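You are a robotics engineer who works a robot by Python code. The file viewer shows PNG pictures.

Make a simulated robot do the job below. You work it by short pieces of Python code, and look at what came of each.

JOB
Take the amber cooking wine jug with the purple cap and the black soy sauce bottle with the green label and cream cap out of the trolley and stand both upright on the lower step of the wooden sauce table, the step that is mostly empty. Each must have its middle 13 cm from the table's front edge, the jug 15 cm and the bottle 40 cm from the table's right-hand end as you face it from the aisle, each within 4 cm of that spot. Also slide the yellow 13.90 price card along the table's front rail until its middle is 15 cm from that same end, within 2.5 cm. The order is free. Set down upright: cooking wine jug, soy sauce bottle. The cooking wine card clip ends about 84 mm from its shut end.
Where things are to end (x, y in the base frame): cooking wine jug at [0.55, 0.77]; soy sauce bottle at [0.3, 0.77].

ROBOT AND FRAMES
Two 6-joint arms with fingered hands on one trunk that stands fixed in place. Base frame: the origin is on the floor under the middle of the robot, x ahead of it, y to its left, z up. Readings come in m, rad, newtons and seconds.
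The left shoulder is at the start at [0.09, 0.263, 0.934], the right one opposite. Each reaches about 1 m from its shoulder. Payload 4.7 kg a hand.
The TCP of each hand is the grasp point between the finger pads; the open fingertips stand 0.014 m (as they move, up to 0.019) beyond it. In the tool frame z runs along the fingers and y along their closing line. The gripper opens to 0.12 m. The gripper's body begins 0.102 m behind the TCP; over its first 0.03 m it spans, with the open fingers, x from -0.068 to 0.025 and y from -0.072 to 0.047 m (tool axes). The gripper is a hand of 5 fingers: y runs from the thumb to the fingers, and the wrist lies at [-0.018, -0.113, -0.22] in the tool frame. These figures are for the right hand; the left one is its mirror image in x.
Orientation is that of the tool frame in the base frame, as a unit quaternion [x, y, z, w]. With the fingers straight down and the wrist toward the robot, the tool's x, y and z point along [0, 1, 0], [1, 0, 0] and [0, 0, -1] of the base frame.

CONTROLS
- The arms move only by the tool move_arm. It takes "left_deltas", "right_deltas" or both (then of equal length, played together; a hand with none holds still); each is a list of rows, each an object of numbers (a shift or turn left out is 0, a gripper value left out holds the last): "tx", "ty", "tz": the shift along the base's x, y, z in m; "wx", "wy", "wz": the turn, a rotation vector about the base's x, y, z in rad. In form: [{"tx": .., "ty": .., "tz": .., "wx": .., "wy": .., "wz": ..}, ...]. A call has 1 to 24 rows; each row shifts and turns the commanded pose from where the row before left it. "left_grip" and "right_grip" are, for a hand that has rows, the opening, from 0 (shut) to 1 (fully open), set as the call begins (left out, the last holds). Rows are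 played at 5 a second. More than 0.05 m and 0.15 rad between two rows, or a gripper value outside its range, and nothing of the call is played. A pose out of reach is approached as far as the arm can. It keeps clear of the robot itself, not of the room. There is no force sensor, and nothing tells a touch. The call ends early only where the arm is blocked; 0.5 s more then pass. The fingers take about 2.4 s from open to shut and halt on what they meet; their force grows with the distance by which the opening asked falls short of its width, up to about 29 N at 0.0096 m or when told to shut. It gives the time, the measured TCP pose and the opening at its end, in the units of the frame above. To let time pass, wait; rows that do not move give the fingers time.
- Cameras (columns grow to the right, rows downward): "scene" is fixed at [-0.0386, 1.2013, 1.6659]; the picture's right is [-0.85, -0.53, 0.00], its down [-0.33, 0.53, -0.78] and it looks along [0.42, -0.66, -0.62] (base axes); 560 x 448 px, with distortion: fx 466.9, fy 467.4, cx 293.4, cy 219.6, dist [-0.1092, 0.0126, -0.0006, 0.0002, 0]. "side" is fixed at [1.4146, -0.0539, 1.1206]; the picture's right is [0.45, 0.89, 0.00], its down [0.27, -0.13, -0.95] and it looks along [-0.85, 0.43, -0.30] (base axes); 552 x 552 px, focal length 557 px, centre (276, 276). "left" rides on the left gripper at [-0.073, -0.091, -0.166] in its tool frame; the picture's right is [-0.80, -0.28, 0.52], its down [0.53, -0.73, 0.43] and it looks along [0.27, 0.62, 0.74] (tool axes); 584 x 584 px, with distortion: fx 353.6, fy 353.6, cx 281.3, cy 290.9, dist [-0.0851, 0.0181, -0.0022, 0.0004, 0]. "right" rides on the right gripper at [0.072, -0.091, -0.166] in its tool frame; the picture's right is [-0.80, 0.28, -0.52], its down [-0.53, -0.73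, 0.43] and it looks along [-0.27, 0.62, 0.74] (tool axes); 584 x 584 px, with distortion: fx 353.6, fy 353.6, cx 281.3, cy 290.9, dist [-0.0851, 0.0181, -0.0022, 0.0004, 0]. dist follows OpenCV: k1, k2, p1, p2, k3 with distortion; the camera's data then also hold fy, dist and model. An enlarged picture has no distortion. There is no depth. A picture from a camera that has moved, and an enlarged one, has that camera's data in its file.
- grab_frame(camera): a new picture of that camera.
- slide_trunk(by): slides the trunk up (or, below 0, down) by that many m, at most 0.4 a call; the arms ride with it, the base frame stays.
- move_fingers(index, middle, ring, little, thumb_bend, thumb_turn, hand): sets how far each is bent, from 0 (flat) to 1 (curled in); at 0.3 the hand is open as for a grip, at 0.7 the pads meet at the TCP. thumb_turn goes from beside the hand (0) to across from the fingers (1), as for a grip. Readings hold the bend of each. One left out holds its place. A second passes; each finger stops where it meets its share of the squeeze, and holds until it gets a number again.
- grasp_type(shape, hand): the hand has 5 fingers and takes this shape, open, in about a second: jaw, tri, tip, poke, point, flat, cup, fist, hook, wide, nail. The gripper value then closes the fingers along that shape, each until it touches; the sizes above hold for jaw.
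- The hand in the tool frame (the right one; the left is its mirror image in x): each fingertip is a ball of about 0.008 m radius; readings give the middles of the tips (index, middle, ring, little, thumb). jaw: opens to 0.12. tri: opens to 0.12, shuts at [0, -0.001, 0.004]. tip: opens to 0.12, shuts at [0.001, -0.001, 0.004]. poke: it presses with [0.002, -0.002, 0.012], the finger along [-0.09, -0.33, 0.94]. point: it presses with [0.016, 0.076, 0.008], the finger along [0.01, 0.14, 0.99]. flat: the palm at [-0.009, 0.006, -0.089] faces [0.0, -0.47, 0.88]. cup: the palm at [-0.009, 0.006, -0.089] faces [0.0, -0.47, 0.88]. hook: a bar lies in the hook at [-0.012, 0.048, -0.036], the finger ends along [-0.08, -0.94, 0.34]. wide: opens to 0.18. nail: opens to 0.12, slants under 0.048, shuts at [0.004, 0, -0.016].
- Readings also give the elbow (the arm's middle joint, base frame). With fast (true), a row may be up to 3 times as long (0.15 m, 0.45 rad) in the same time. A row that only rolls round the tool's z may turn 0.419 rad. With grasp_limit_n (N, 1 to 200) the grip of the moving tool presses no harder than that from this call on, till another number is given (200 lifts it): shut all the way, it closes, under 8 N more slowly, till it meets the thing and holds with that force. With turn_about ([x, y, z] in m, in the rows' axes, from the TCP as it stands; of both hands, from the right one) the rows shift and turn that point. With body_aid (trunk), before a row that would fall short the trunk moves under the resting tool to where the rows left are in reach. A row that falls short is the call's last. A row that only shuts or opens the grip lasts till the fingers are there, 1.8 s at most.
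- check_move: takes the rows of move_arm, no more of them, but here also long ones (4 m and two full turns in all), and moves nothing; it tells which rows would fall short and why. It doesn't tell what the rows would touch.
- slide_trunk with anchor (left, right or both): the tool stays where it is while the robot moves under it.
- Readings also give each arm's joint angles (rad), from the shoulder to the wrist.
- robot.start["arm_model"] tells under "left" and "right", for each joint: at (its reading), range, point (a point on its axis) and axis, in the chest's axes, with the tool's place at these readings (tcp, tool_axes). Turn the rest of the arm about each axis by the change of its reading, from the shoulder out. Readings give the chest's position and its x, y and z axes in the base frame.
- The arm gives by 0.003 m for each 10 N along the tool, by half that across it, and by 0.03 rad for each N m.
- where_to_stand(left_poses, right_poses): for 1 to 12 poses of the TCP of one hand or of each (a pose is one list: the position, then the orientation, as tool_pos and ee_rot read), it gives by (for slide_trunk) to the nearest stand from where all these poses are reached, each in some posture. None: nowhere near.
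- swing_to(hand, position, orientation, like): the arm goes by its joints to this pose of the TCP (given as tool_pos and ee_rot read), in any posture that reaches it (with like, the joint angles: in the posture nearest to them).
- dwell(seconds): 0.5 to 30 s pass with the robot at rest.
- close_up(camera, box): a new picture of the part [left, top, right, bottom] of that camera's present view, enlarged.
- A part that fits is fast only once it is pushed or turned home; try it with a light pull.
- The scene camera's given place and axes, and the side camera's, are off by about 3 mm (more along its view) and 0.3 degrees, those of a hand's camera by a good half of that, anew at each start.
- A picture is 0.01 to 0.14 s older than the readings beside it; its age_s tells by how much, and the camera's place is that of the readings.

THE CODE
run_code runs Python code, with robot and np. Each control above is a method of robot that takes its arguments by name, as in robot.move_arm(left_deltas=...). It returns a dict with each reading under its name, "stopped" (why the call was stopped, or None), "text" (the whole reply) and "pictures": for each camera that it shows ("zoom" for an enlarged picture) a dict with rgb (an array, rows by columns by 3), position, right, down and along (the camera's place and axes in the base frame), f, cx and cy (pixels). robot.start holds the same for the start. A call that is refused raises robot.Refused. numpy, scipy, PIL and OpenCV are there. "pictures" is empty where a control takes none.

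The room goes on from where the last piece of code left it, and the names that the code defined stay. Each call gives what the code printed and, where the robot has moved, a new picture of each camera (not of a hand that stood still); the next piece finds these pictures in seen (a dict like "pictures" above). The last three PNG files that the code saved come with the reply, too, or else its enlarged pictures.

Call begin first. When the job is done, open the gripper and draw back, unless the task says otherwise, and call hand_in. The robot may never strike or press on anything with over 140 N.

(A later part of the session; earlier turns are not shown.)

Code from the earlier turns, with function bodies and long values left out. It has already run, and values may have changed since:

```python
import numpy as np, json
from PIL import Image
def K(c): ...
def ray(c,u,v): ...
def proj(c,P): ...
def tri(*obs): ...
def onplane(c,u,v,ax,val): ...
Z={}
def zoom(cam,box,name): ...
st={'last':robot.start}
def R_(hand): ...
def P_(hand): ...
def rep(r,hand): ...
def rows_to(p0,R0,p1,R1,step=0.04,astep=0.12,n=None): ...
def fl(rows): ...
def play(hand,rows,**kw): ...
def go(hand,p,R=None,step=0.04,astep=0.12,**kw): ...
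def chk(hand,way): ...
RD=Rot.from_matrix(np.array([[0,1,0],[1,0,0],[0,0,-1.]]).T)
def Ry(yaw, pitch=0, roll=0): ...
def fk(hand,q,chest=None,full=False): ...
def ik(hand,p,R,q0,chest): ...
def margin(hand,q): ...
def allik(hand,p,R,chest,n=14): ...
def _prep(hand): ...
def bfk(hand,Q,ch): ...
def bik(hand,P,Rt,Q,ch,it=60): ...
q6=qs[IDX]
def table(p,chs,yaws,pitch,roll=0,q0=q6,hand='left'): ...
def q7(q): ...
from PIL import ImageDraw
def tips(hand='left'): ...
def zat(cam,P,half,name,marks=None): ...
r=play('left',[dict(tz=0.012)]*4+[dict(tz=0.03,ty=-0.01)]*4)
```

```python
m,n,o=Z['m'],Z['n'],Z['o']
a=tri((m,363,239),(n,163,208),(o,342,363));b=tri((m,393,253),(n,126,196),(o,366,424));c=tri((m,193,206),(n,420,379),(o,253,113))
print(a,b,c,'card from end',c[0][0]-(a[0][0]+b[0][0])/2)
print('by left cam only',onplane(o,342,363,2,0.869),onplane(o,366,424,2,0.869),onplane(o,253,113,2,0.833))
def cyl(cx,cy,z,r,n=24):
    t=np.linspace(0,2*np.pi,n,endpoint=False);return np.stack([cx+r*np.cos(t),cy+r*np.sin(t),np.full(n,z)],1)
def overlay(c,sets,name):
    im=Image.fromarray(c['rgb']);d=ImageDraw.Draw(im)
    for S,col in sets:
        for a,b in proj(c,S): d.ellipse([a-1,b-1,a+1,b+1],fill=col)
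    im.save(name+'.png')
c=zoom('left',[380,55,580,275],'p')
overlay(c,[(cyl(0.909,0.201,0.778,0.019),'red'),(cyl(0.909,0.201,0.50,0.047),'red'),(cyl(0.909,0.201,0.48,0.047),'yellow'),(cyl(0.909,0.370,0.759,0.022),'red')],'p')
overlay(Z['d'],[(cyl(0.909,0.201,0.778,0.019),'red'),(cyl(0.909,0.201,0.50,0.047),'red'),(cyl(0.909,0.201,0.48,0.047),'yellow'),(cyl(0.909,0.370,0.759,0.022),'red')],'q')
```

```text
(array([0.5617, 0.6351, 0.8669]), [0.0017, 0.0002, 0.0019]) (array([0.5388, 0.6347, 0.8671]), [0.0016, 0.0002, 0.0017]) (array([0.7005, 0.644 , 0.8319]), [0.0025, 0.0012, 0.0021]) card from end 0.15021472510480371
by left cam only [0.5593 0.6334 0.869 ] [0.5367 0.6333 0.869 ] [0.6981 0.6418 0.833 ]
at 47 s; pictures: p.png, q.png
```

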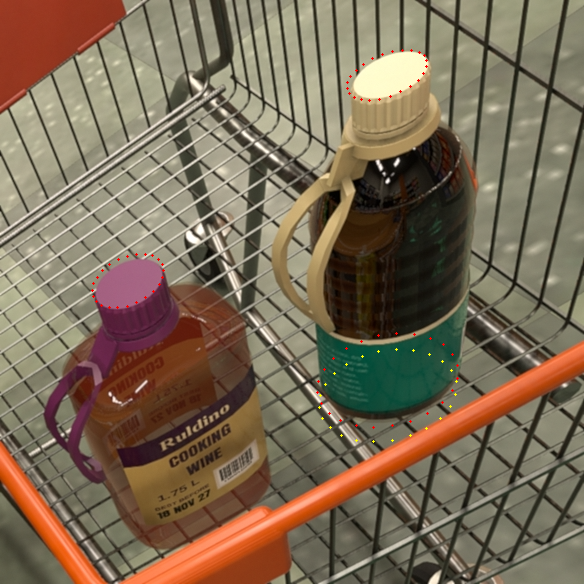

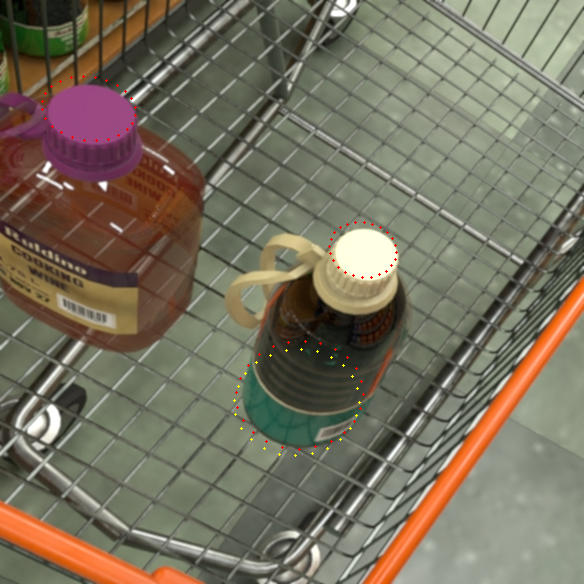

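```python
def simpath(way,ch,q0,step=0.03,verbose=True):
    q=np.array(q0)[None].copy();out=[]
    for (p0,y0),(p1,y1) in zip(way[:-1],way[1:]):
        n=int(np.ceil(max(np.linalg.norm(np.array(p1)-p0)/step,abs(y1-y0)/6,1)))
        worst=[9,9,0,0]
        for i in range(0 if not out else 1,n+1):
            p=np.array(p0)+(np.array(p1)-p0)*i/n;y=y0+(y1-y0)*i/n
            Q,e,m,s,pts=bik('left',p,Ry(y).as_matrix()[None],q,ch,40 if out else 100)
            dq=np.abs(Q-q).max() if out else 0;q=Q;out.append(Q[0])
            worst=[min(worst[0],m[0]),min(worst[1],s[0]),max(worst[2],e[0]),max(worst[3],dq)]
        print(p1,y1,'q',np.round(q[0],2),'min m %.2f min s %.3f max e %.4f dq %.2f'%tuple(worst),'elbow',np.round(pts[0,2],2))
    return out
way=[([0.908,0.201,1.165],0),([0.85,0.25,1.18],5),([0.58,0.48,1.18],45),([0.47,0.66,1.17],90),([0.43,0.77,1.165],110),([0.40,0.77,1.115],115),([0.30,0.77,1.11],120),([0.30,0.77,1.09],120),([0.30,0.77,1.14],124),([0.4,0.72,1.17],110)]
simpath(way,1.455,q6);
table([0.30,0.77,1.095],(1.42,1.44,1.455),(105,110,115,120,125,130,135),0)
table([0.30,0.77,1.14],(1.42,1.44,1.455),(105,110,115,120,125,130,135),0)
```

```text
[0.85, 0.25, 1.18] 5 q [ 0.94  0.26  1.25  0.14 -1.54  0.26] min m 0.47 min s 0.092 max e 0.0000 dq 0.15 elbow [0.45 0.31 1.24]
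[0.58, 0.48, 1.18] 45 q [ 0.44  0.74  2.11  0.31 -2.01  0.97] min m 0.00 min s 0.098 max e 0.0267 dq 0.11 elbow [0.27 0.54 1.19]
[0.47, 0.66, 1.17] 90 q [ 0.19  1.16  1.98  0.59 -2.01  1.73] min m 0.00 min s 0.087 max e 0.0451 dq 0.10 elbow [0.16 0.66 1.3 ]
[0.43, 0.77, 1.165] 110 q [ 0.1   1.31  1.71  0.72 -1.98  1.91] min m 0.00 min s 0.084 max e 0.0224 dq 0.08 elbow [0.13 0.68 1.35]
[0.4, 0.77, 1.115] 115 q [ 0.01  1.27  1.71  0.7  -1.95  2.02] min m 0.04 min s 0.086 max e 0.0000 dq 0.06 elbow [0.1  0.67 1.33]
[0.3, 0.77, 1.11] 120 q [-0.41  1.57  1.88  1.   -1.65  2.38] min m 0.10 min s 0.054 max e 0.0000 dq 0.13 elbow [0.04 0.69 1.45]
[0.3, 0.77, 1.09] 120 q [-0.37  1.48  1.87  0.92 -1.7   2.34] min m 0.31 min s 0.066 max e 0.0000 dq 0.09 elbow [0.03 0.69 1.42]
[0.3, 0.77, 1.14] 124 q [-0.46  1.7   1.88  1.14 -1.6   2.46] min m 0.34 min s 0.035 max e 0.0000 dq 0.12 elbow [0.06 0.69 1.51]
[0.4, 0.72, 1.17] 110 q [ 0.01  1.37  1.91  0.84 -2.01  2.11] min m 0.00 min s 0.048 max e 0.0084 dq 0.14 elbow [0.1  0.69 1.37]
p [0.3, 0.77, 1.095] pitch 0 roll 0 yaws (105, 110, 115, 120, 125, 130, 135)
1.42   -- 0.013   |   -- 0.003   | m0.58 s0.026 | m0.44 s0.038 | m0.34 s0.046 | m0.25 s0.052 | m0.18 s0.058
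1.44 m0.52 s0.029 | m0.55 s0.040 | m0.45 s0.048 | m0.36 s0.054 | m0.28 s0.059 | m0.21 s0.064 | m0.14 s0.068
1.455 m0.58 s0.047 | m0.48 s0.054 | m0.40 s0.059 | m0.32 s0.064 | m0.25 s0.068 | m0.18 s0.071 | m0.12 s0.074
p [0.3, 0.77, 1.14] pitch 0 roll 0 yaws (105, 110, 115, 120, 125, 130, 135)
1.42   -- 0.045   |   -- 0.038   |   -- 0.028   |   -- 0.021   |   -- 0.020   |   -- 0.004   | m0.38 s0.021
1.44   -- 0.034   |   -- 0.024   |   -- 0.018   |   -- 0.010   | m0.49 s0.016 | m0.36 s0.033 | m0.25 s0.042
1.455   -- 0.021   |   -- 0.014   |   -- 0.003   | m0.52 s0.025 | m0.39 s0.037 | m0.29 s0.046 | m0.20 s0.052
at 47 s; pictures: none, as the robot has not moved
```

```python
way=[([0.908,0.201,1.165],0),([0.85,0.25,1.18],0),([0.60,0.48,1.18],10),([0.52,0.64,1.175],40),([0.47,0.77,1.17],65),([0.45,0.77,1.115],72),([0.38,0.77,1.112],92),([0.33,0.77,1.11],108),([0.30,0.77,1.108],118),([0.30,0.77,1.09],118),([0.30,0.77,1.125],118),([0.33,0.76,1.14],112),([0.40,0.72,1.16],80),([0.55,0.55,1.18],20)]
simpath(way,1.455,q6);
print('jug')
way=[([0.908,0.37,1.15],0),([0.80,0.40,1.165],0),([0.60,0.52,1.165],20),([0.55,0.64,1.16],45),([0.55,0.77,1.155],80),([0.55,0.77,1.07],80)]
simpath(way,1.455,q6);
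print('pick')
simpath([([0.60,0.55,1.05],0),([0.8,0.3,1.15],0),([0.908,0.201,1.2],0),([0.908,0.201,1.11],0)],1.40,q6);
```

```text
[0.85, 0.25, 1.18] 0 q [ 0.94  0.27  1.24  0.21 -1.52  0.18] min m 0.49 min s 0.092 max e 0.0000 dq 0.14 elbow [0.45 0.32 1.25]
[0.6, 0.48, 1.18] 10 q [ 0.36  0.93  2.02  0.74 -1.63  0.59] min m 0.26 min s 0.113 max e 0.0000 dq 0.10 elbow [0.23 0.6  1.23]
[0.52, 0.64, 1.175] 40 q [ 0.04  1.34  1.98  0.8  -1.41  1.12] min m 0.41 min s 0.083 max e 0.0000 dq 0.09 elbow [0.11 0.68 1.36]
[0.47, 0.77, 1.17] 65 q [-0.12  1.51  1.76  0.85 -1.32  1.41] min m 0.57 min s 0.070 max e 0.0000 dq 0.07 elbow [0.08 0.69 1.43]
[0.45, 0.77, 1.115] 72 q [-0.13  1.37  1.77  0.71 -1.41  1.49] min m 0.60 min s 0.080 max e 0.0000 dq 0.07 elbow [0.07 0.69 1.37]
[0.38, 0.77, 1.112] 92 q [-0.27  1.47  1.86  0.78 -1.54  1.9 ] min m 0.47 min s 0.071 max e 0.0000 dq 0.10 elbow [0.05 0.69 1.41]
[0.33, 0.77, 1.11] 108 q [-0.37  1.53  1.89  0.9  -1.61  2.19] min m 0.40 min s 0.060 max e 0.0000 dq 0.10 elbow [0.04 0.69 1.44]
[0.3, 0.77, 1.108] 118 q [-0.43  1.58  1.89  0.99 -1.62  2.36] min m 0.38 min s 0.053 max e 0.0000 dq 0.09 elbow [0.04 0.69 1.46]
[0.3, 0.77, 1.09] 118 q [-0.39  1.49  1.88  0.92 -1.67  2.32] min m 0.33 min s 0.065 max e 0.0000 dq 0.08 elbow [0.03 0.69 1.42]
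[0.3, 0.77, 1.125] 118 q [-0.49  1.68  1.9   1.07 -1.55  2.4 ] min m 0.38 min s 0.039 max e 0.0000 dq 0.10 elbow [0.05 0.69 1.5 ]
[0.33, 0.76, 1.14] 112 q [-0.38  1.63  1.92  1.02 -1.62  2.29] min m 0.39 min s 0.042 max e 0.0000 dq 0.06 elbow [0.05 0.69 1.48]
[0.4, 0.72, 1.16] 80 q [-0.32  1.64  2.02  0.88 -1.44  1.92] min m 0.41 min s 0.042 max e 0.0000 dq 0.07 elbow [0.06 0.69 1.48]
[0.55, 0.55, 1.18] 20 q [ 0.18  1.18  2.06  0.82 -1.47  0.82] min m 0.41 min s 0.047 max e 0.0000 dq 0.12 elbow [0.15 0.66 1.3 ]
jug
[0.8, 0.4, 1.165] 0 q [ 0.78  0.54  1.38  0.48 -1.51  0.12] min m 0.50 min s 0.077 max e 0.0000 dq 0.20 elbow [0.4  0.44 1.23]
[0.6, 0.52, 1.165] 20 q [ 0.33  0.95  1.97  0.66 -1.61  0.7 ] min m 0.37 min s 0.115 max e 0.0000 dq 0.10 elbow [0.22 0.61 1.24]
[0.55, 0.64, 1.16] 45 q [ 0.17  1.18  1.9   0.67 -1.56  1.07] min m 0.41 min s 0.102 max e 0.0000 dq 0.08 elbow [0.15 0.66 1.3 ]
[0.55, 0.77, 1.155] 80 q [ 0.31  1.14  1.52  0.49 -1.72  1.3 ] min m 0.29 min s 0.104 max e 0.0000 dq 0.08 elbow [0.19 0.65 1.3 ]
[0.55, 0.77, 1.07] 80 q [ 0.26  1.01  1.44  0.37 -1.59  1.3 ] min m 0.33 min s 0.119 max e 0.0000 dq 0.04 elbow [0.19 0.62 1.25]
pick
[0.8, 0.3, 1.15] 0 q [ 0.86  0.38  1.48  0.32 -1.67  0.2 ] min m 0.33 min s 0.128 max e 0.0000 dq 0.07 elbow [0.43 0.37 1.18]
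[0.908, 0.201, 1.2] 0 q [ 1.2   0.24  0.91  0.19 -1.44  0.19] min m 0.36 min s 0.096 max e 0.0000 dq 0.13 elbow [0.5  0.27 1.29]
[0.908, 0.201, 1.11] 0 q [ 1.1   0.2   0.87  0.15 -1.3   0.19] min m 0.60 min s 0.092 max e 0.0000 dq 0.05 elbow [0.48 0.27 1.24]
at 47 s; pictures: none, as the robot has not moved
```

```python
r=robot.grasp_type(shape='tri',hand='left');st['last']=r
r=go('left',[0.62,0.48,1.12],RD,left_grip=0.7,grasp_limit_n=200)
r=go('left',[0.907,0.200,1.17],RD)
r=robot.slide_trunk(by=-0.32);rep(r,'left')
soy=np.array([0.908,0.201,0.777])
mk=np.vstack([soy,tips()[[0,1,4]]])
zat('left',soy+[0,0,0.02],110,'m',mk);zat('side',soy+[0,0,0.04],80,'n',mk);zat('scene',soy+[0,0,0.04],45,'o',mk)
```

```text
t 49.9 stopped None left [0.6204 0.4795 1.1223] [0.707 0.707 0.003 0.   ] gap 0.0844 elbow [0.2378, 0.6003, 1.1837] chest z 1.4008
t 52.7 stopped None left [0.9071 0.201  1.169 ] [ 0.709  0.705 -0.002 -0.002] gap 0.0844 elbow [0.4871, 0.2762, 1.2634] chest z 1.4002
t 57.4 stopped None left [0.9073 0.2006 0.8485] [ 0.709  0.705 -0.001  0.   ] gap 0.0844 elbow [0.4907, 0.2763, 0.9478] chest z 1.0823
at 57 s; pictures: scene, right, left, side, m.png, n.png, o.png
```

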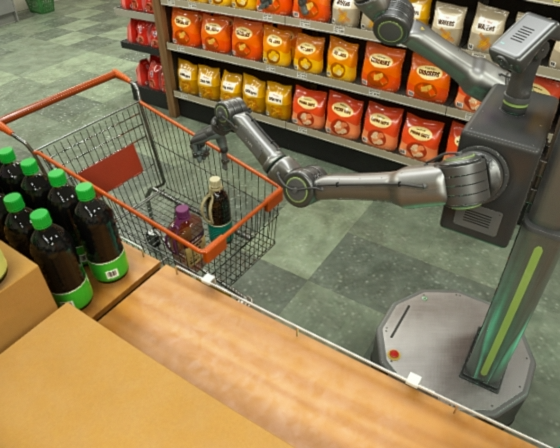

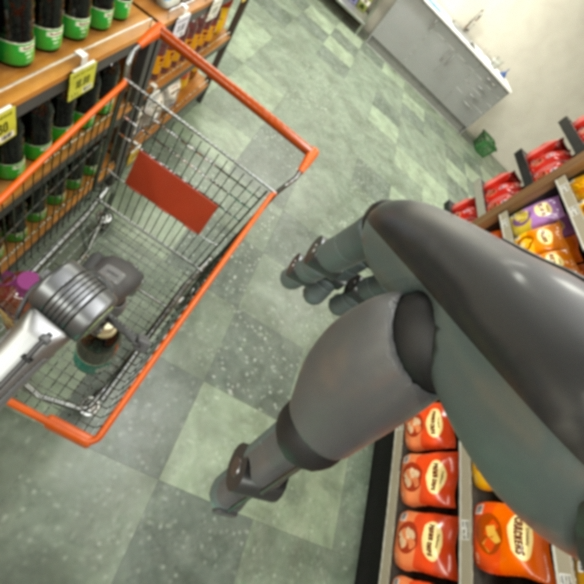

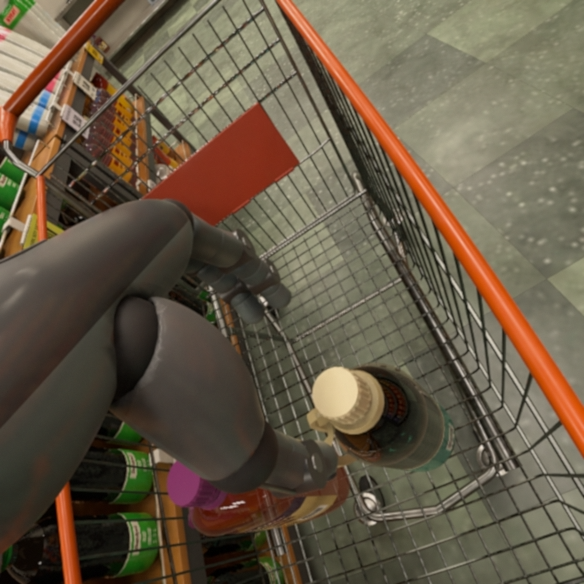

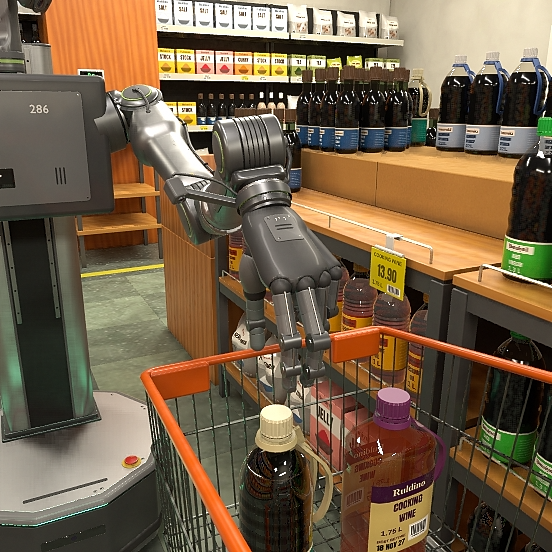

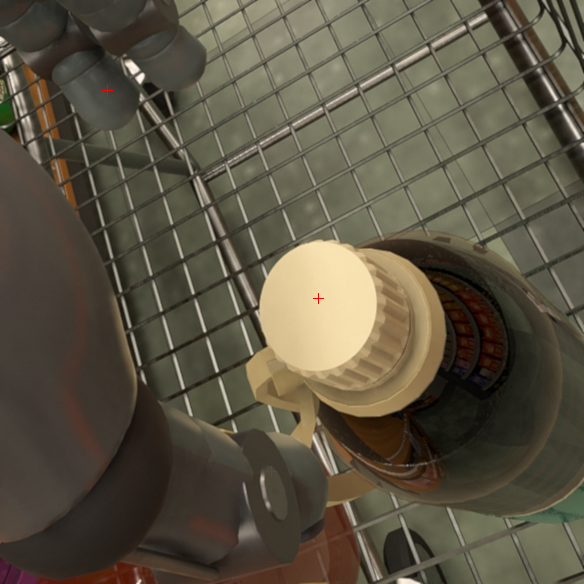

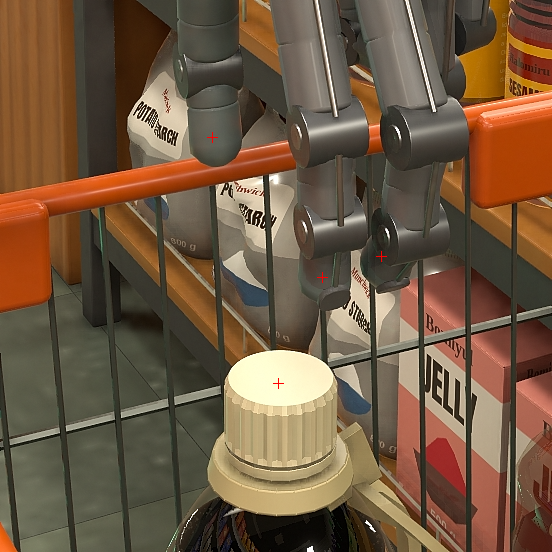

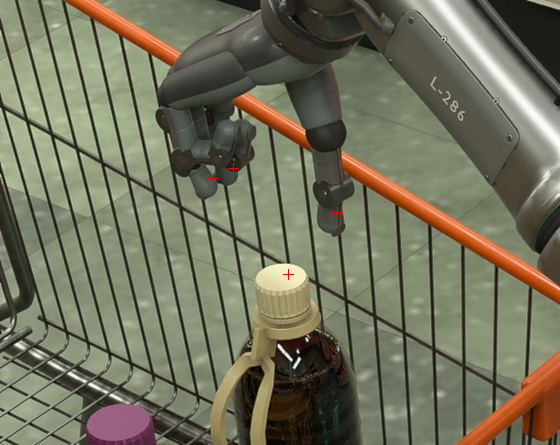

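```python
print(tri((Z['m'],318,305),(Z['n'],280,378)),tri((Z['m'],318,305),(Z['p'],390,76)),tri((Z['m'],318,305),(Z['n'],280,378),(Z['p'],390,76),(Z['d'],366,253)))
print('jug',tri((Z['p'],131,283),(Z['h'],246,79)),tri((Z['p'],131,283),(Z['h'],246,79),(Z['d'],92,113)))
r=go('left',[0.9065,0.2005,0.80],RD,step=0.015)
mk=np.vstack([soy,tips()[[0,1,4]]])
zat('left',soy+[0,0,0.0],110,'m',mk);zat('side',soy+[0,0,0.0],70,'n',mk)
```

```text
(array([0.9063, 0.202 , 0.7777]), [0.0004, 0.0004]) (array([0.9057, 0.2012, 0.7788]), [0.0, 0.0]) (array([0.9069, 0.2006, 0.7782]), [0.0012, 0.0014, 0.0004, 0.0022])
jug (array([0.9082, 0.3704, 0.7577]), [0.002, 0.002]) (array([0.9085, 0.3696, 0.7572]), [0.0013, 0.0027, 0.0014])
t 58.8 stopped None left [0.9059 0.1998 0.8001] [ 0.709  0.705 -0.001  0.   ] gap 0.0844 elbow [0.4809, 0.2716, 0.926] chest z 1.0823
at 59 s; pictures: scene, left, side, m.png, n.png
```

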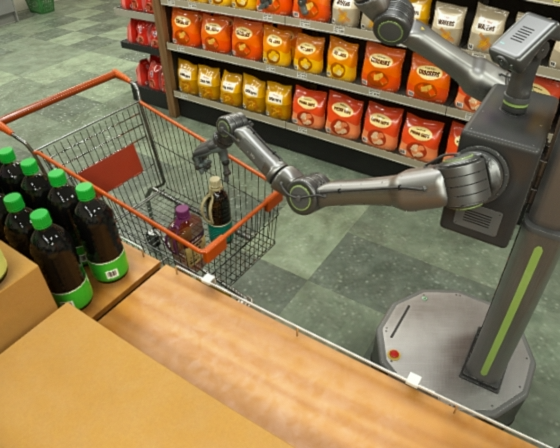

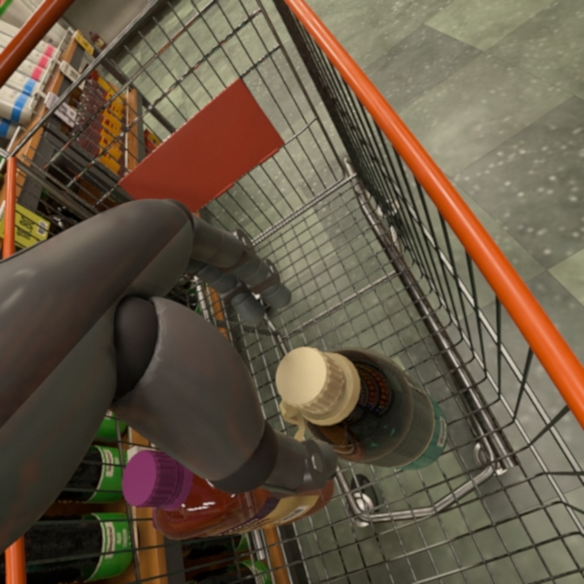

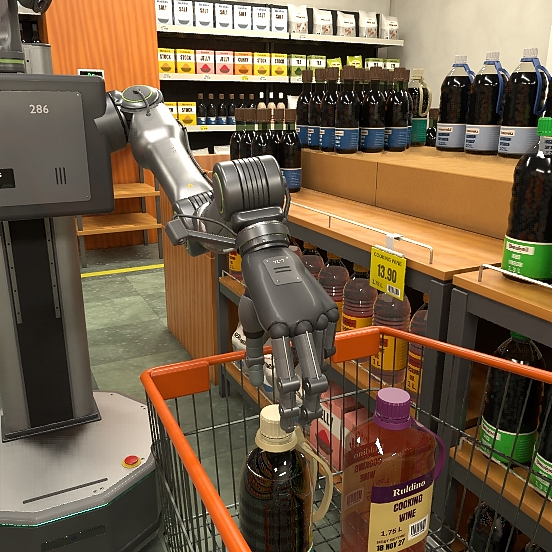

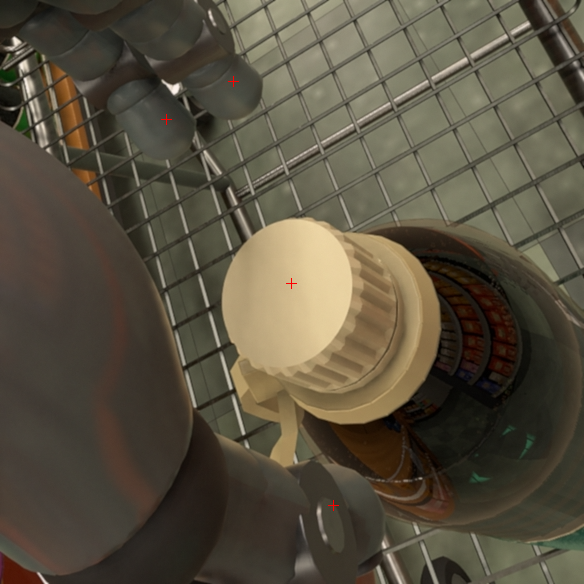

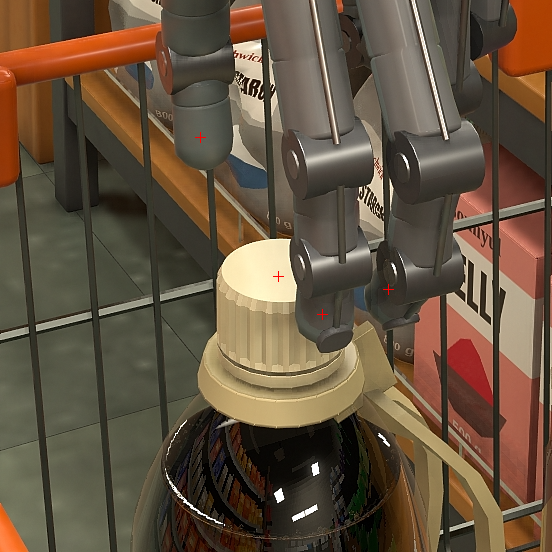

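```python
print(tri((Z['m'],288,293),(Z['p'],390,76)))
r=robot.move_arm(left_deltas=[{}],left_grip=0.52);rep(r,'left')
r=go('left',[0.9055,0.2015,0.7645],RD,step=0.008)
print(tips()[[0,1,4]])
r=robot.move_arm(left_deltas=[{}],left_grip=0.0);rep(r,'left')
r=robot.dwell(seconds=0.7);rep(r,'left');print(tips()[[0,1,4]],r['left_bend'])
zat('left',soy+[0,0,-0.015],110,'m');zat('side',soy+[0,0,-0.015],70,'n');zat('scene',soy+[0,0,-0.015],40,'o')
```

```text
(array([0.905 , 0.2017, 0.7795]), [0.0, 0.0])
t 60.2 stopped None left [0.9059 0.1997 0.8   ] [ 0.709  0.705 -0.002  0.001] gap 0.062 elbow [0.4809, 0.2716, 0.926] chest z 1.0823
t 61.9 stopped None left [0.9046 0.2014 0.7653] [0.706 0.708 0.002 0.001] gap 0.062 elbow [0.4696, 0.2701, 0.905] chest z 1.0823
[[0.945  0.1914 0.7605]
 [0.945  0.2123 0.7607]
 [0.8641 0.2011 0.761 ]]
t 64.4 stopped None left [0.905  0.2022 0.763 ] [ 0.706  0.708  0.003 -0.003] gap 0.0291 elbow [0.4736, 0.2679, 0.9064] chest z 1.0823
t 65.1 stopped None left [0.9051 0.2022 0.763 ] [ 0.706  0.708  0.003 -0.003] gap 0.0291 elbow [0.4736, 0.2679, 0.9064] chest z 1.0823
[[0.9303 0.1907 0.7591]
 [0.9284 0.2144 0.7594]
 [0.8831 0.2013 0.7596]] [0.59, 0.61, 1.0, 1.0, 0.61, 1.0]
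at 65 s; pictures: scene, left, side, m.png, n.png, o.png
```

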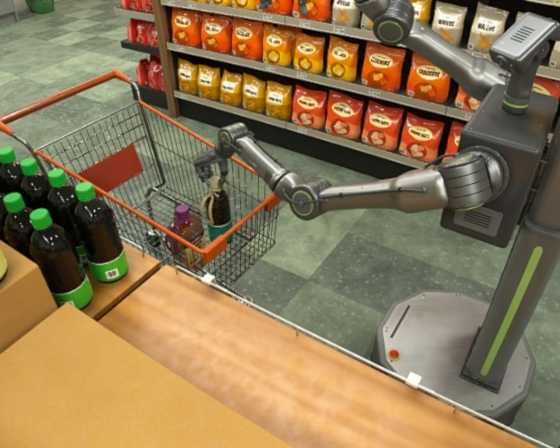

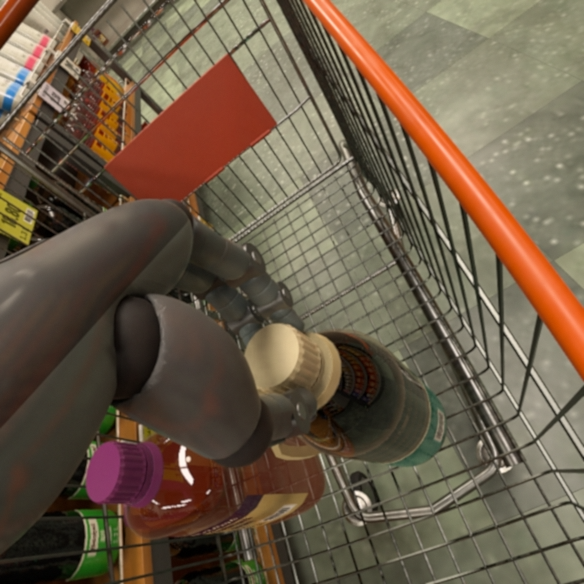

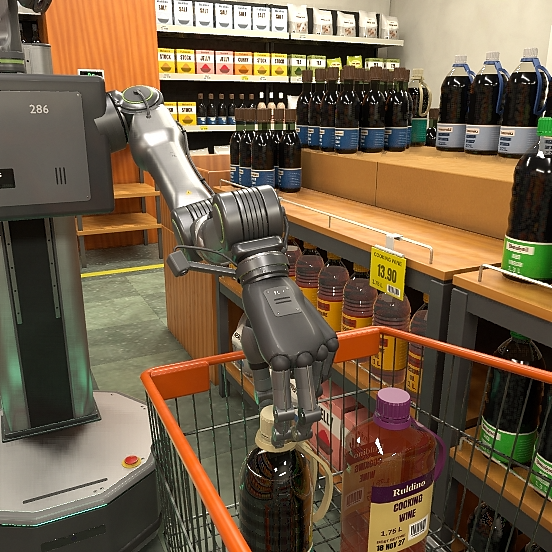

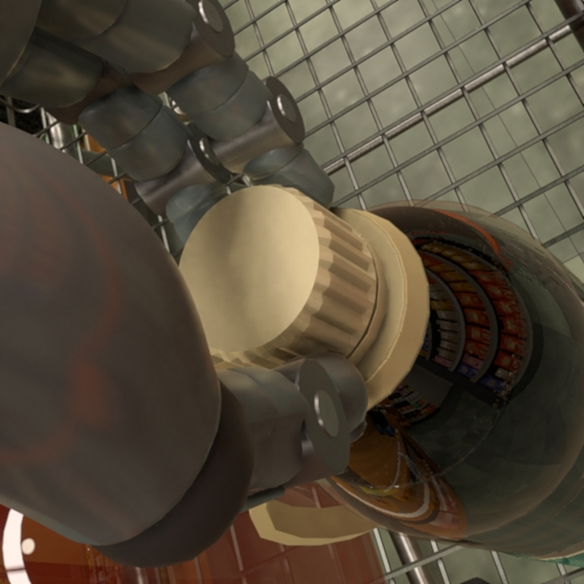

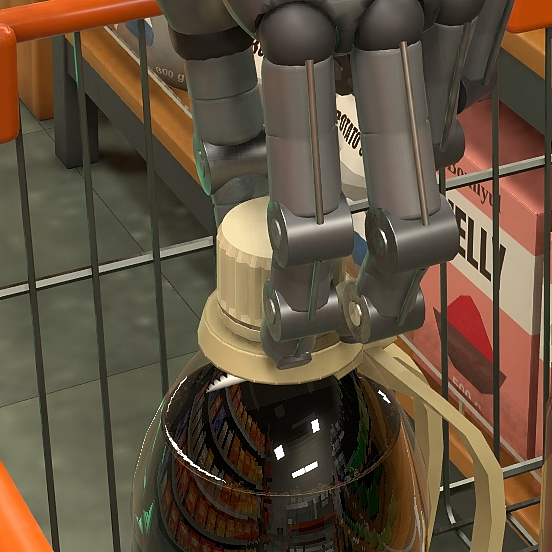

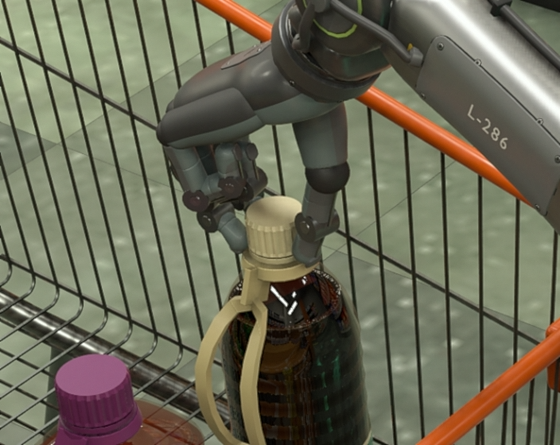

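```python
BOX=[215,290,375,450]
zoom('left',BOX,'m')
soy_pick=P_('left').copy()
r=play('left',[dict(tz=0.003)]*9);print(r['left_fingertips'])
zoom('left',BOX,'n')
r=robot.dwell(seconds=3);rep(r,'left');print(r['left_fingertips'])
zoom('left',BOX,'o')
```

```text
t 67.7 stopped None left [0.9064 0.2017 0.7896] [ 0.706  0.708  0.002 -0.004] gap 0.0291 elbow [0.4793, 0.2737, 0.916] chest z 1.0822
[[-0.0092, 0.0261, 0.0038], [0.0121, 0.0233, 0.0037], [0.0296, -0.0052, -0.0779], [0.0437, -0.0067, -0.0847], [-0.0009, -0.022, 0.0034]]
t 70.9 stopped None left [0.9053 0.2038 0.791 ] [ 0.706  0.708  0.002 -0.004] gap 0.0291 elbow [0.4796, 0.2693, 0.9165] chest z 1.0822
[[-0.0092, 0.0261, 0.0038], [0.0121, 0.0233, 0.0037], [0.0296, -0.0052, -0.0779], [0.0437, -0.0067, -0.0847], [-0.0009, -0.022, 0.0034]]
at 71 s; pictures: scene, left, side, m.png, n.png, o.png
```

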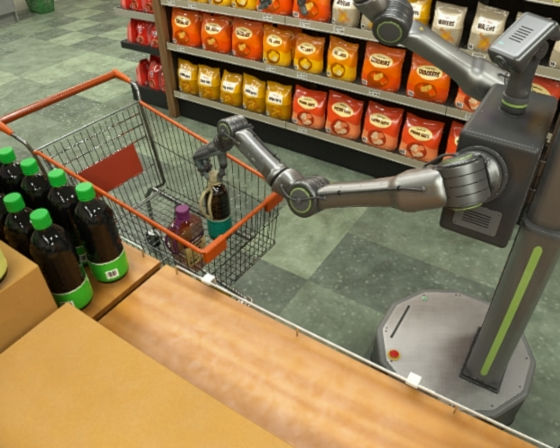

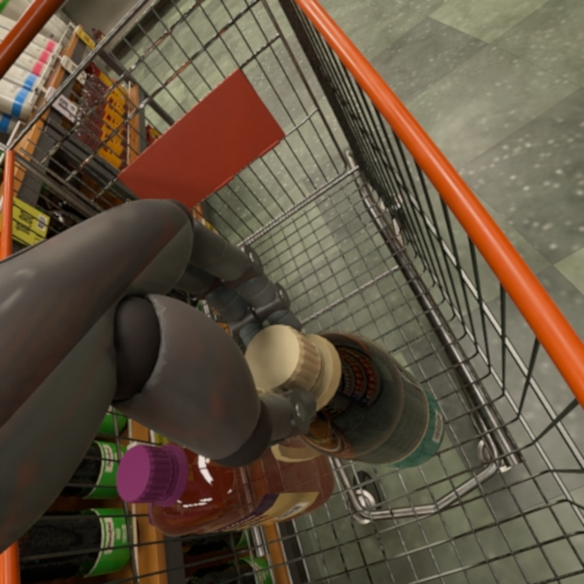

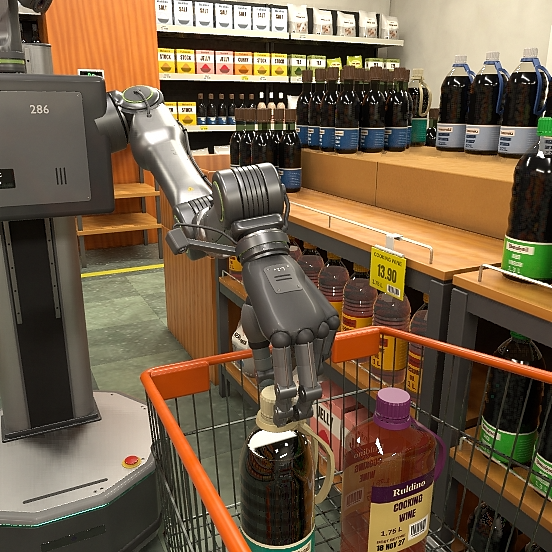

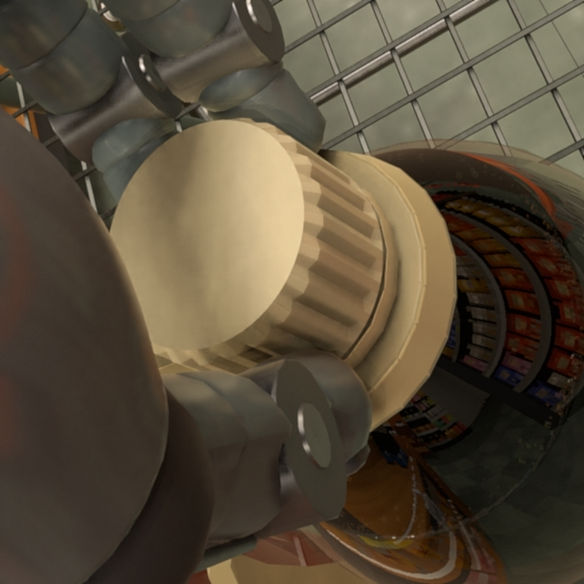

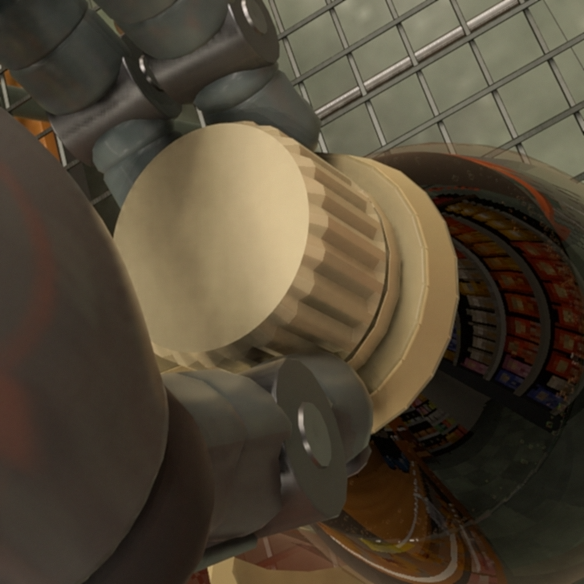

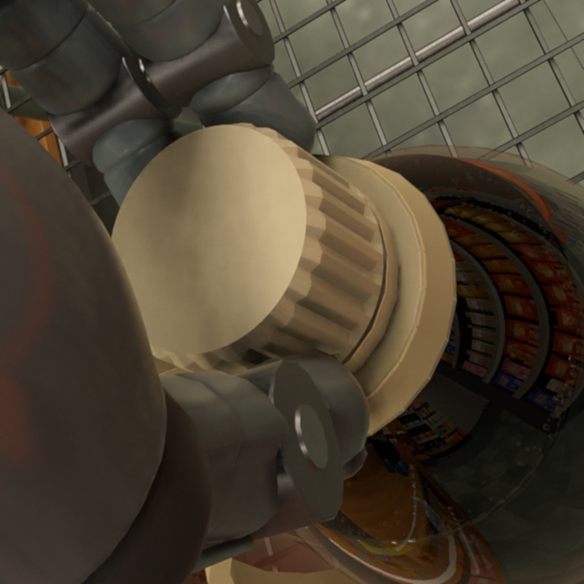

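```python
zoom('left',BOX,'m')
r=robot.dwell(seconds=8);rep(r,'left');print(r['left_fingertips'])
zoom('left',BOX,'n')
Image.fromarray(np.abs(Z['m']['rgb'].astype(int)-Z['n']['rgb']).clip(0,63).astype(np.uint8)*4).save('o.png')
```

```text
t 78.9 stopped None left [0.9053 0.2038 0.791 ] [ 0.706  0.708  0.002 -0.004] gap 0.029 elbow [0.4796, 0.2693, 0.9165] chest z 1.0822
[[-0.0092, 0.0261, 0.0038], [0.0121, 0.0233, 0.0037], [0.0296, -0.0052, -0.0779], [0.0437, -0.0067, -0.0847], [-0.0009, -0.022, 0.0034]]
at 79 s; pictures: scene, side, m.png, n.png, o.png
```

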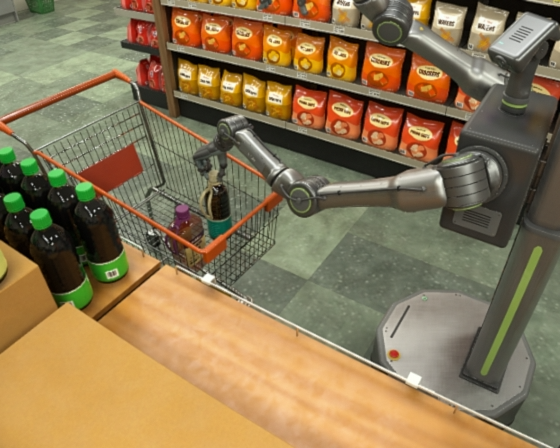

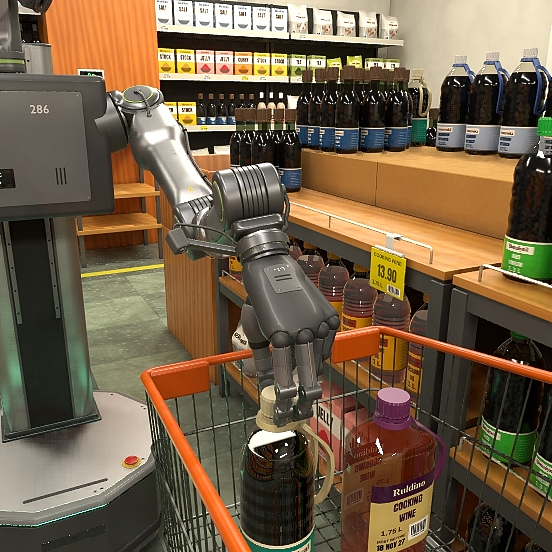

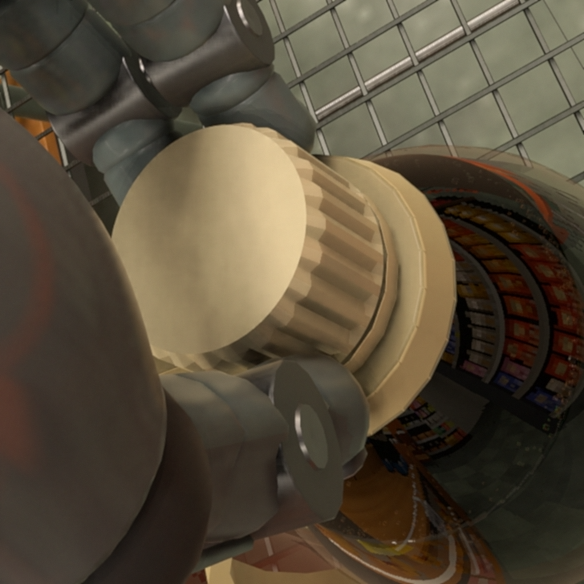

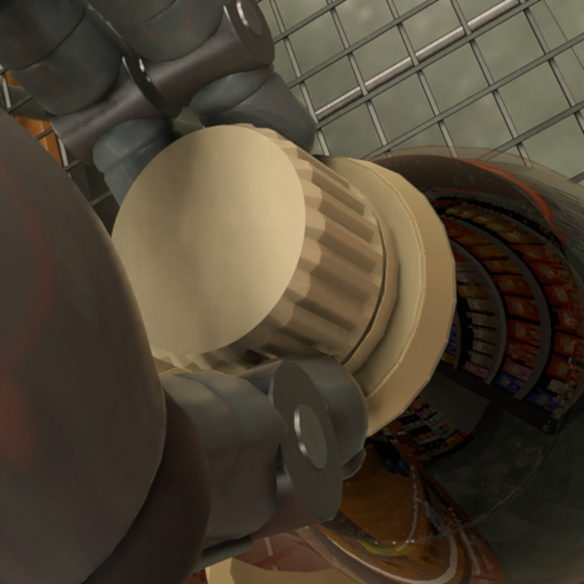

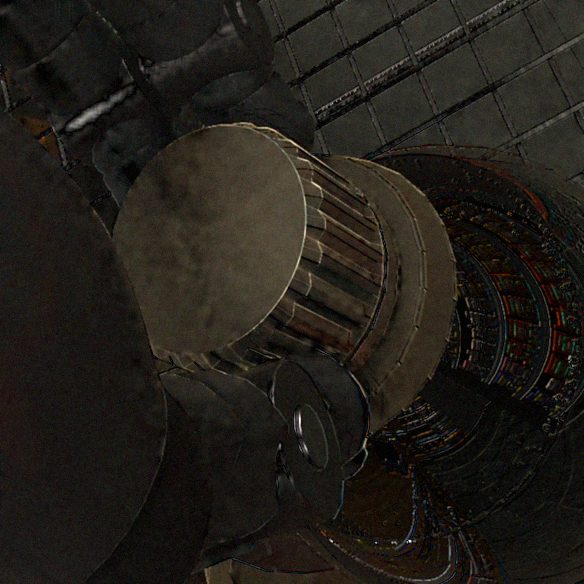

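```python
print(r['trunk travel left (down, up)'])
r=robot.slide_trunk(by=0.10);rep(r,'left')
zoom('left',BOX,'m')
r=robot.slide_trunk(by=0.274);rep(r,'left');print(r['trunk travel left (down, up)'])
zoom('left',BOX,'n')
zat('side',P_('left')+[0,0,-0.13],170,'o',np.vstack([P_('left')+[0,0,-0.263]]))
```

```text
[-0.558, 0.382]
t 80.7 stopped None left [0.9045 0.2038 0.8881] [ 0.706  0.708  0.001 -0.005] gap 0.029 elbow [0.4782, 0.2714, 1.0099] chest z 1.1781
t 85.1 stopped None left [0.9065 0.2026 1.1642] [ 0.706  0.708  0.001 -0.005] gap 0.0291 elbow [0.4772, 0.2702, 1.2832] chest z 1.4518
[-0.932, 0.008]
at 85 s; pictures: scene, right, left, side, m.png, n.png, o.png
```

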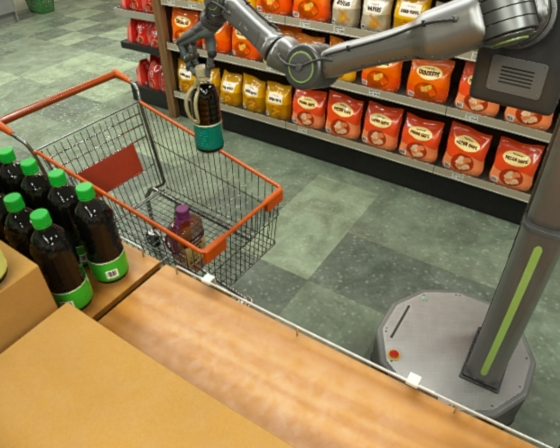

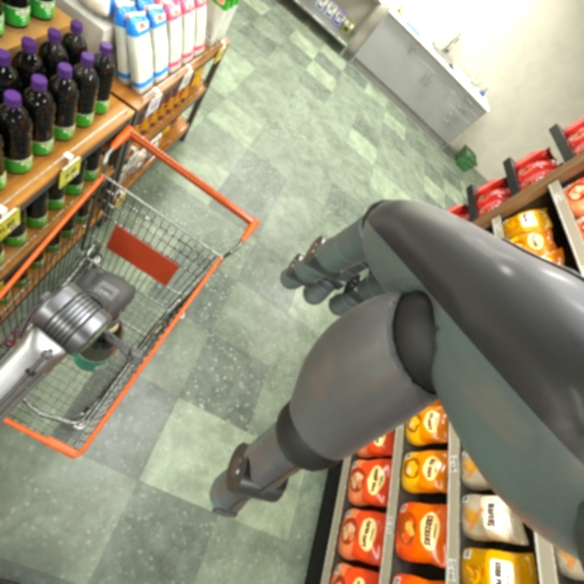

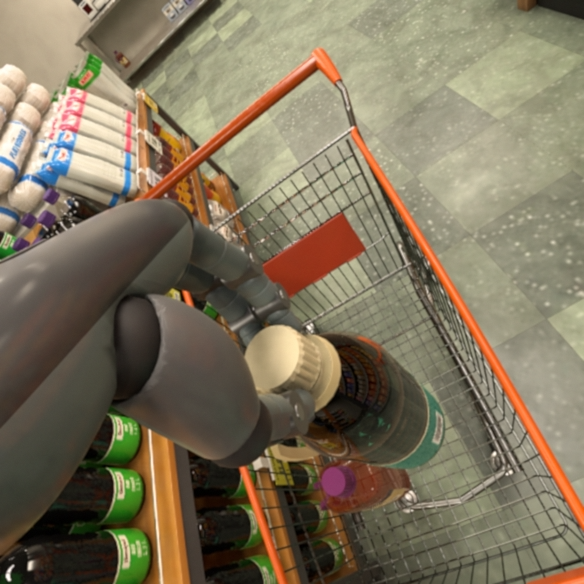

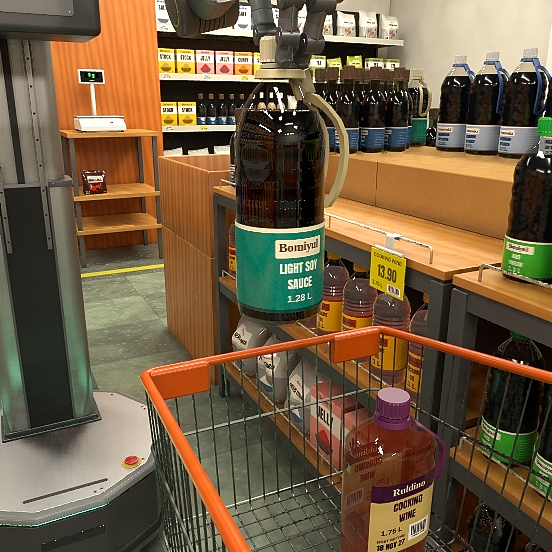

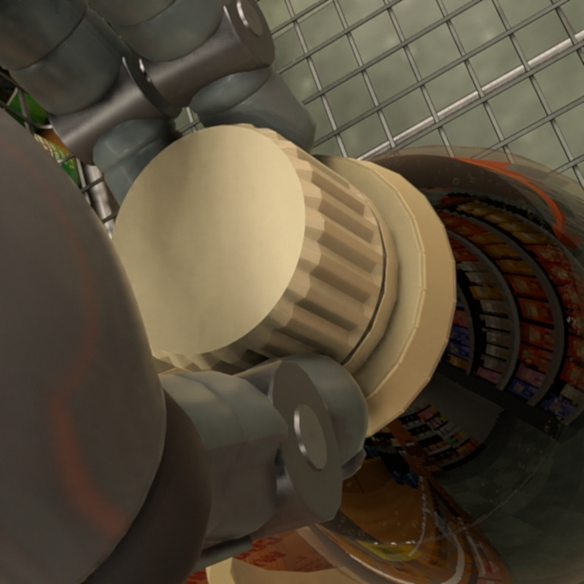

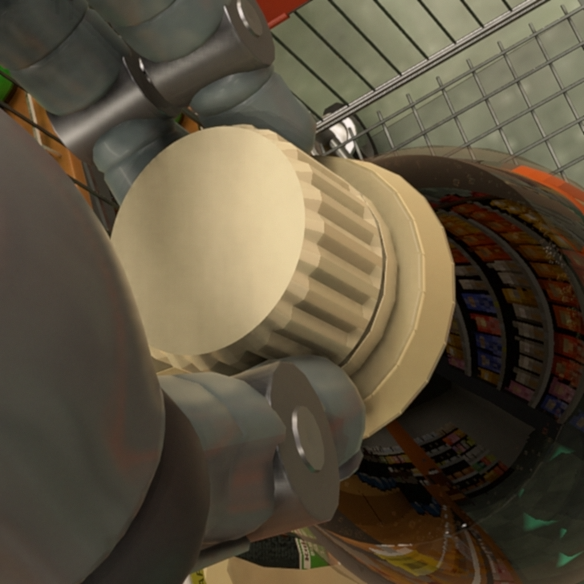

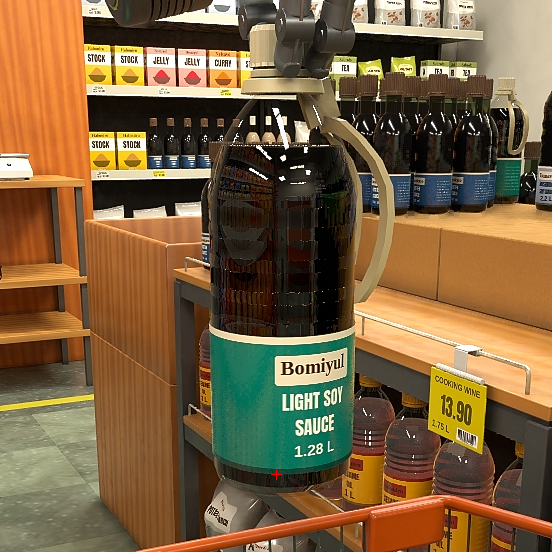

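```python
from scipy.interpolate import PchipInterpolator
def smooth_rows(way,n):
    W=np.array([list(p)+[y] for p,y in way],float)
    d=np.r_[0,np.cumsum(np.linalg.norm(np.diff(W,axis=0)*[1,1,1,0.003],axis=1))]
    f=PchipInterpolator(d,W)
    v=np.minimum(1,np.minimum(np.arange(1,n+1),np.arange(n,0,-1))/(0.3*n));s=np.r_[0,np.cumsum(v)]/v.sum()*d[-1]
    D=np.diff(f(s),axis=0)
    return fl([dict(tx=a[0],ty=a[1],tz=a[2],wz=np.radians(a[3])) for a in D])
def yaw_now():
    y=R_('left').apply([0,1,0]);return float(np.degrees(np.arctan2(y[1],y[0])))
def path(way,n,do=True):
    rows=smooth_rows([(P_('left'),yaw_now())]+way,n)
    print('max step',max(np.linalg.norm([r['tx'],r['ty'],r['tz']]) for r in rows),max(abs(r['wz']) for r in rows))
    c=robot.check_move(left_deltas=rows);print(c['text'].split('\n')[0])
    if do and c['text'].startswith('every row is in reach'): return play('left',rows)
overlay(Z['o'],[(cyl(0.9065,0.2026,1.1642-0.263,0.044),'red'),(cyl(0.9065,0.2026,1.1642-0.273,0.044),'yellow')],'p')
r=path([([0.85,0.25,1.18],0),([0.62,0.46,1.185],9)],24)
zoom('left',BOX,'m')
```

```text
max step 0.021853326973201276 0.015944882837779825
every row is in reach
t 90.8 stopped None left [0.6198 0.4615 1.1864] [ 0.65   0.76   0.004 -0.001] gap 0.029 elbow [0.2574, 0.5829, 1.2219] chest z 1.4526
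at 91 s; pictures: scene, left, side, p.png, m.png
```

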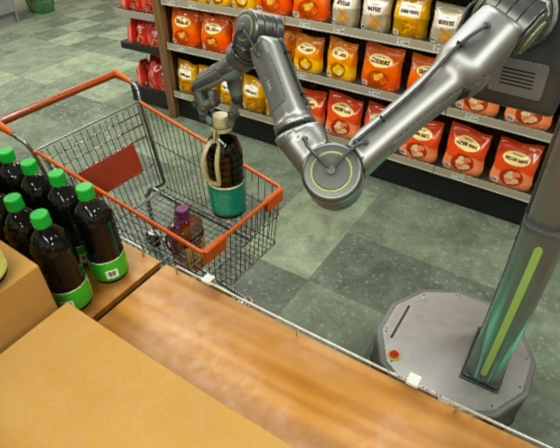

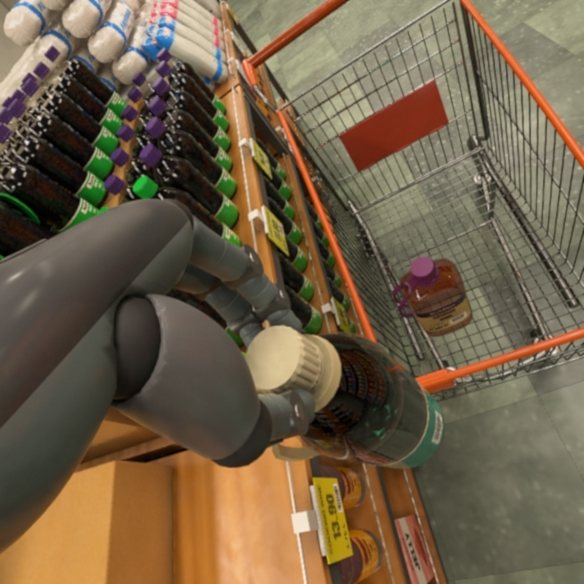

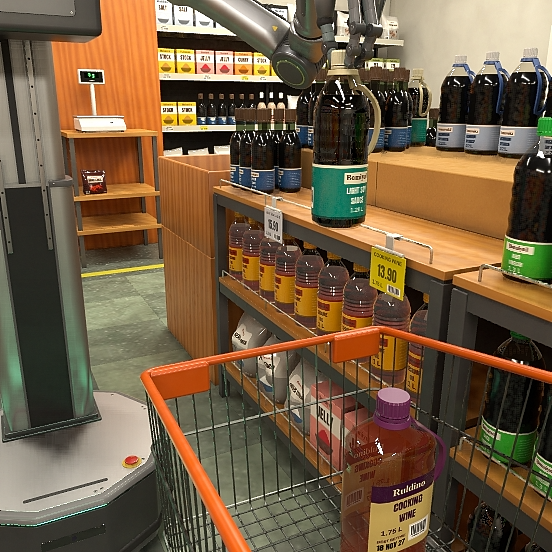

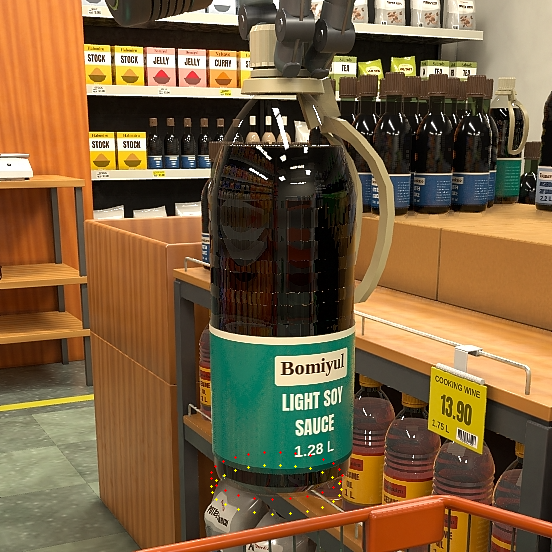

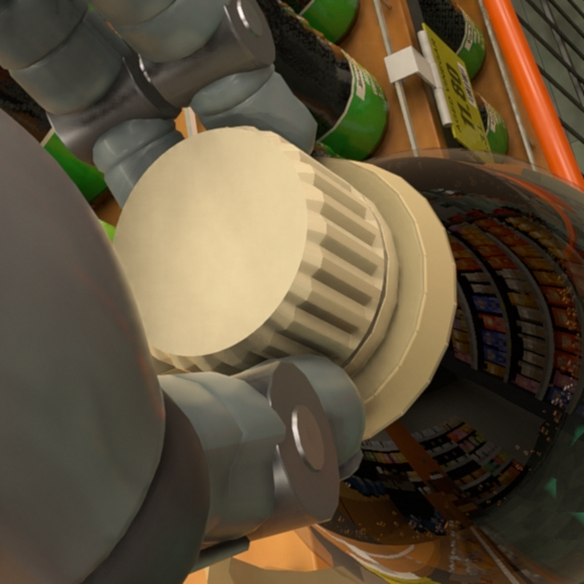

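```python
r=path([([0.52,0.64,1.18],40),([0.47,0.77,1.17],65)],24)
zoom('left',BOX,'m')
P=P_('left')
c=zat('side',P+[0,0,-0.27],45,'n');overlay(c,[(cyl(P[0],P[1],P[2]-0.26,0.044),'red')],'n')
c=zat('scene',P+[0,0,-0.27],55,'o');overlay(c,[(cyl(P[0],P[1],P[2]-0.26,0.044),'red')],'o')
```

```text
max step 0.019724047115515855 0.05885021622424046
every row is in reach
t 96.7 stopped None left [0.4691 0.7684 1.17  ] [ 0.215  0.977  0.    -0.002] gap 0.029 elbow [0.0771, 0.695, 1.4442] chest z 1.4524
at 97 s; pictures: scene, left, side, m.png, n.png, o.png
```

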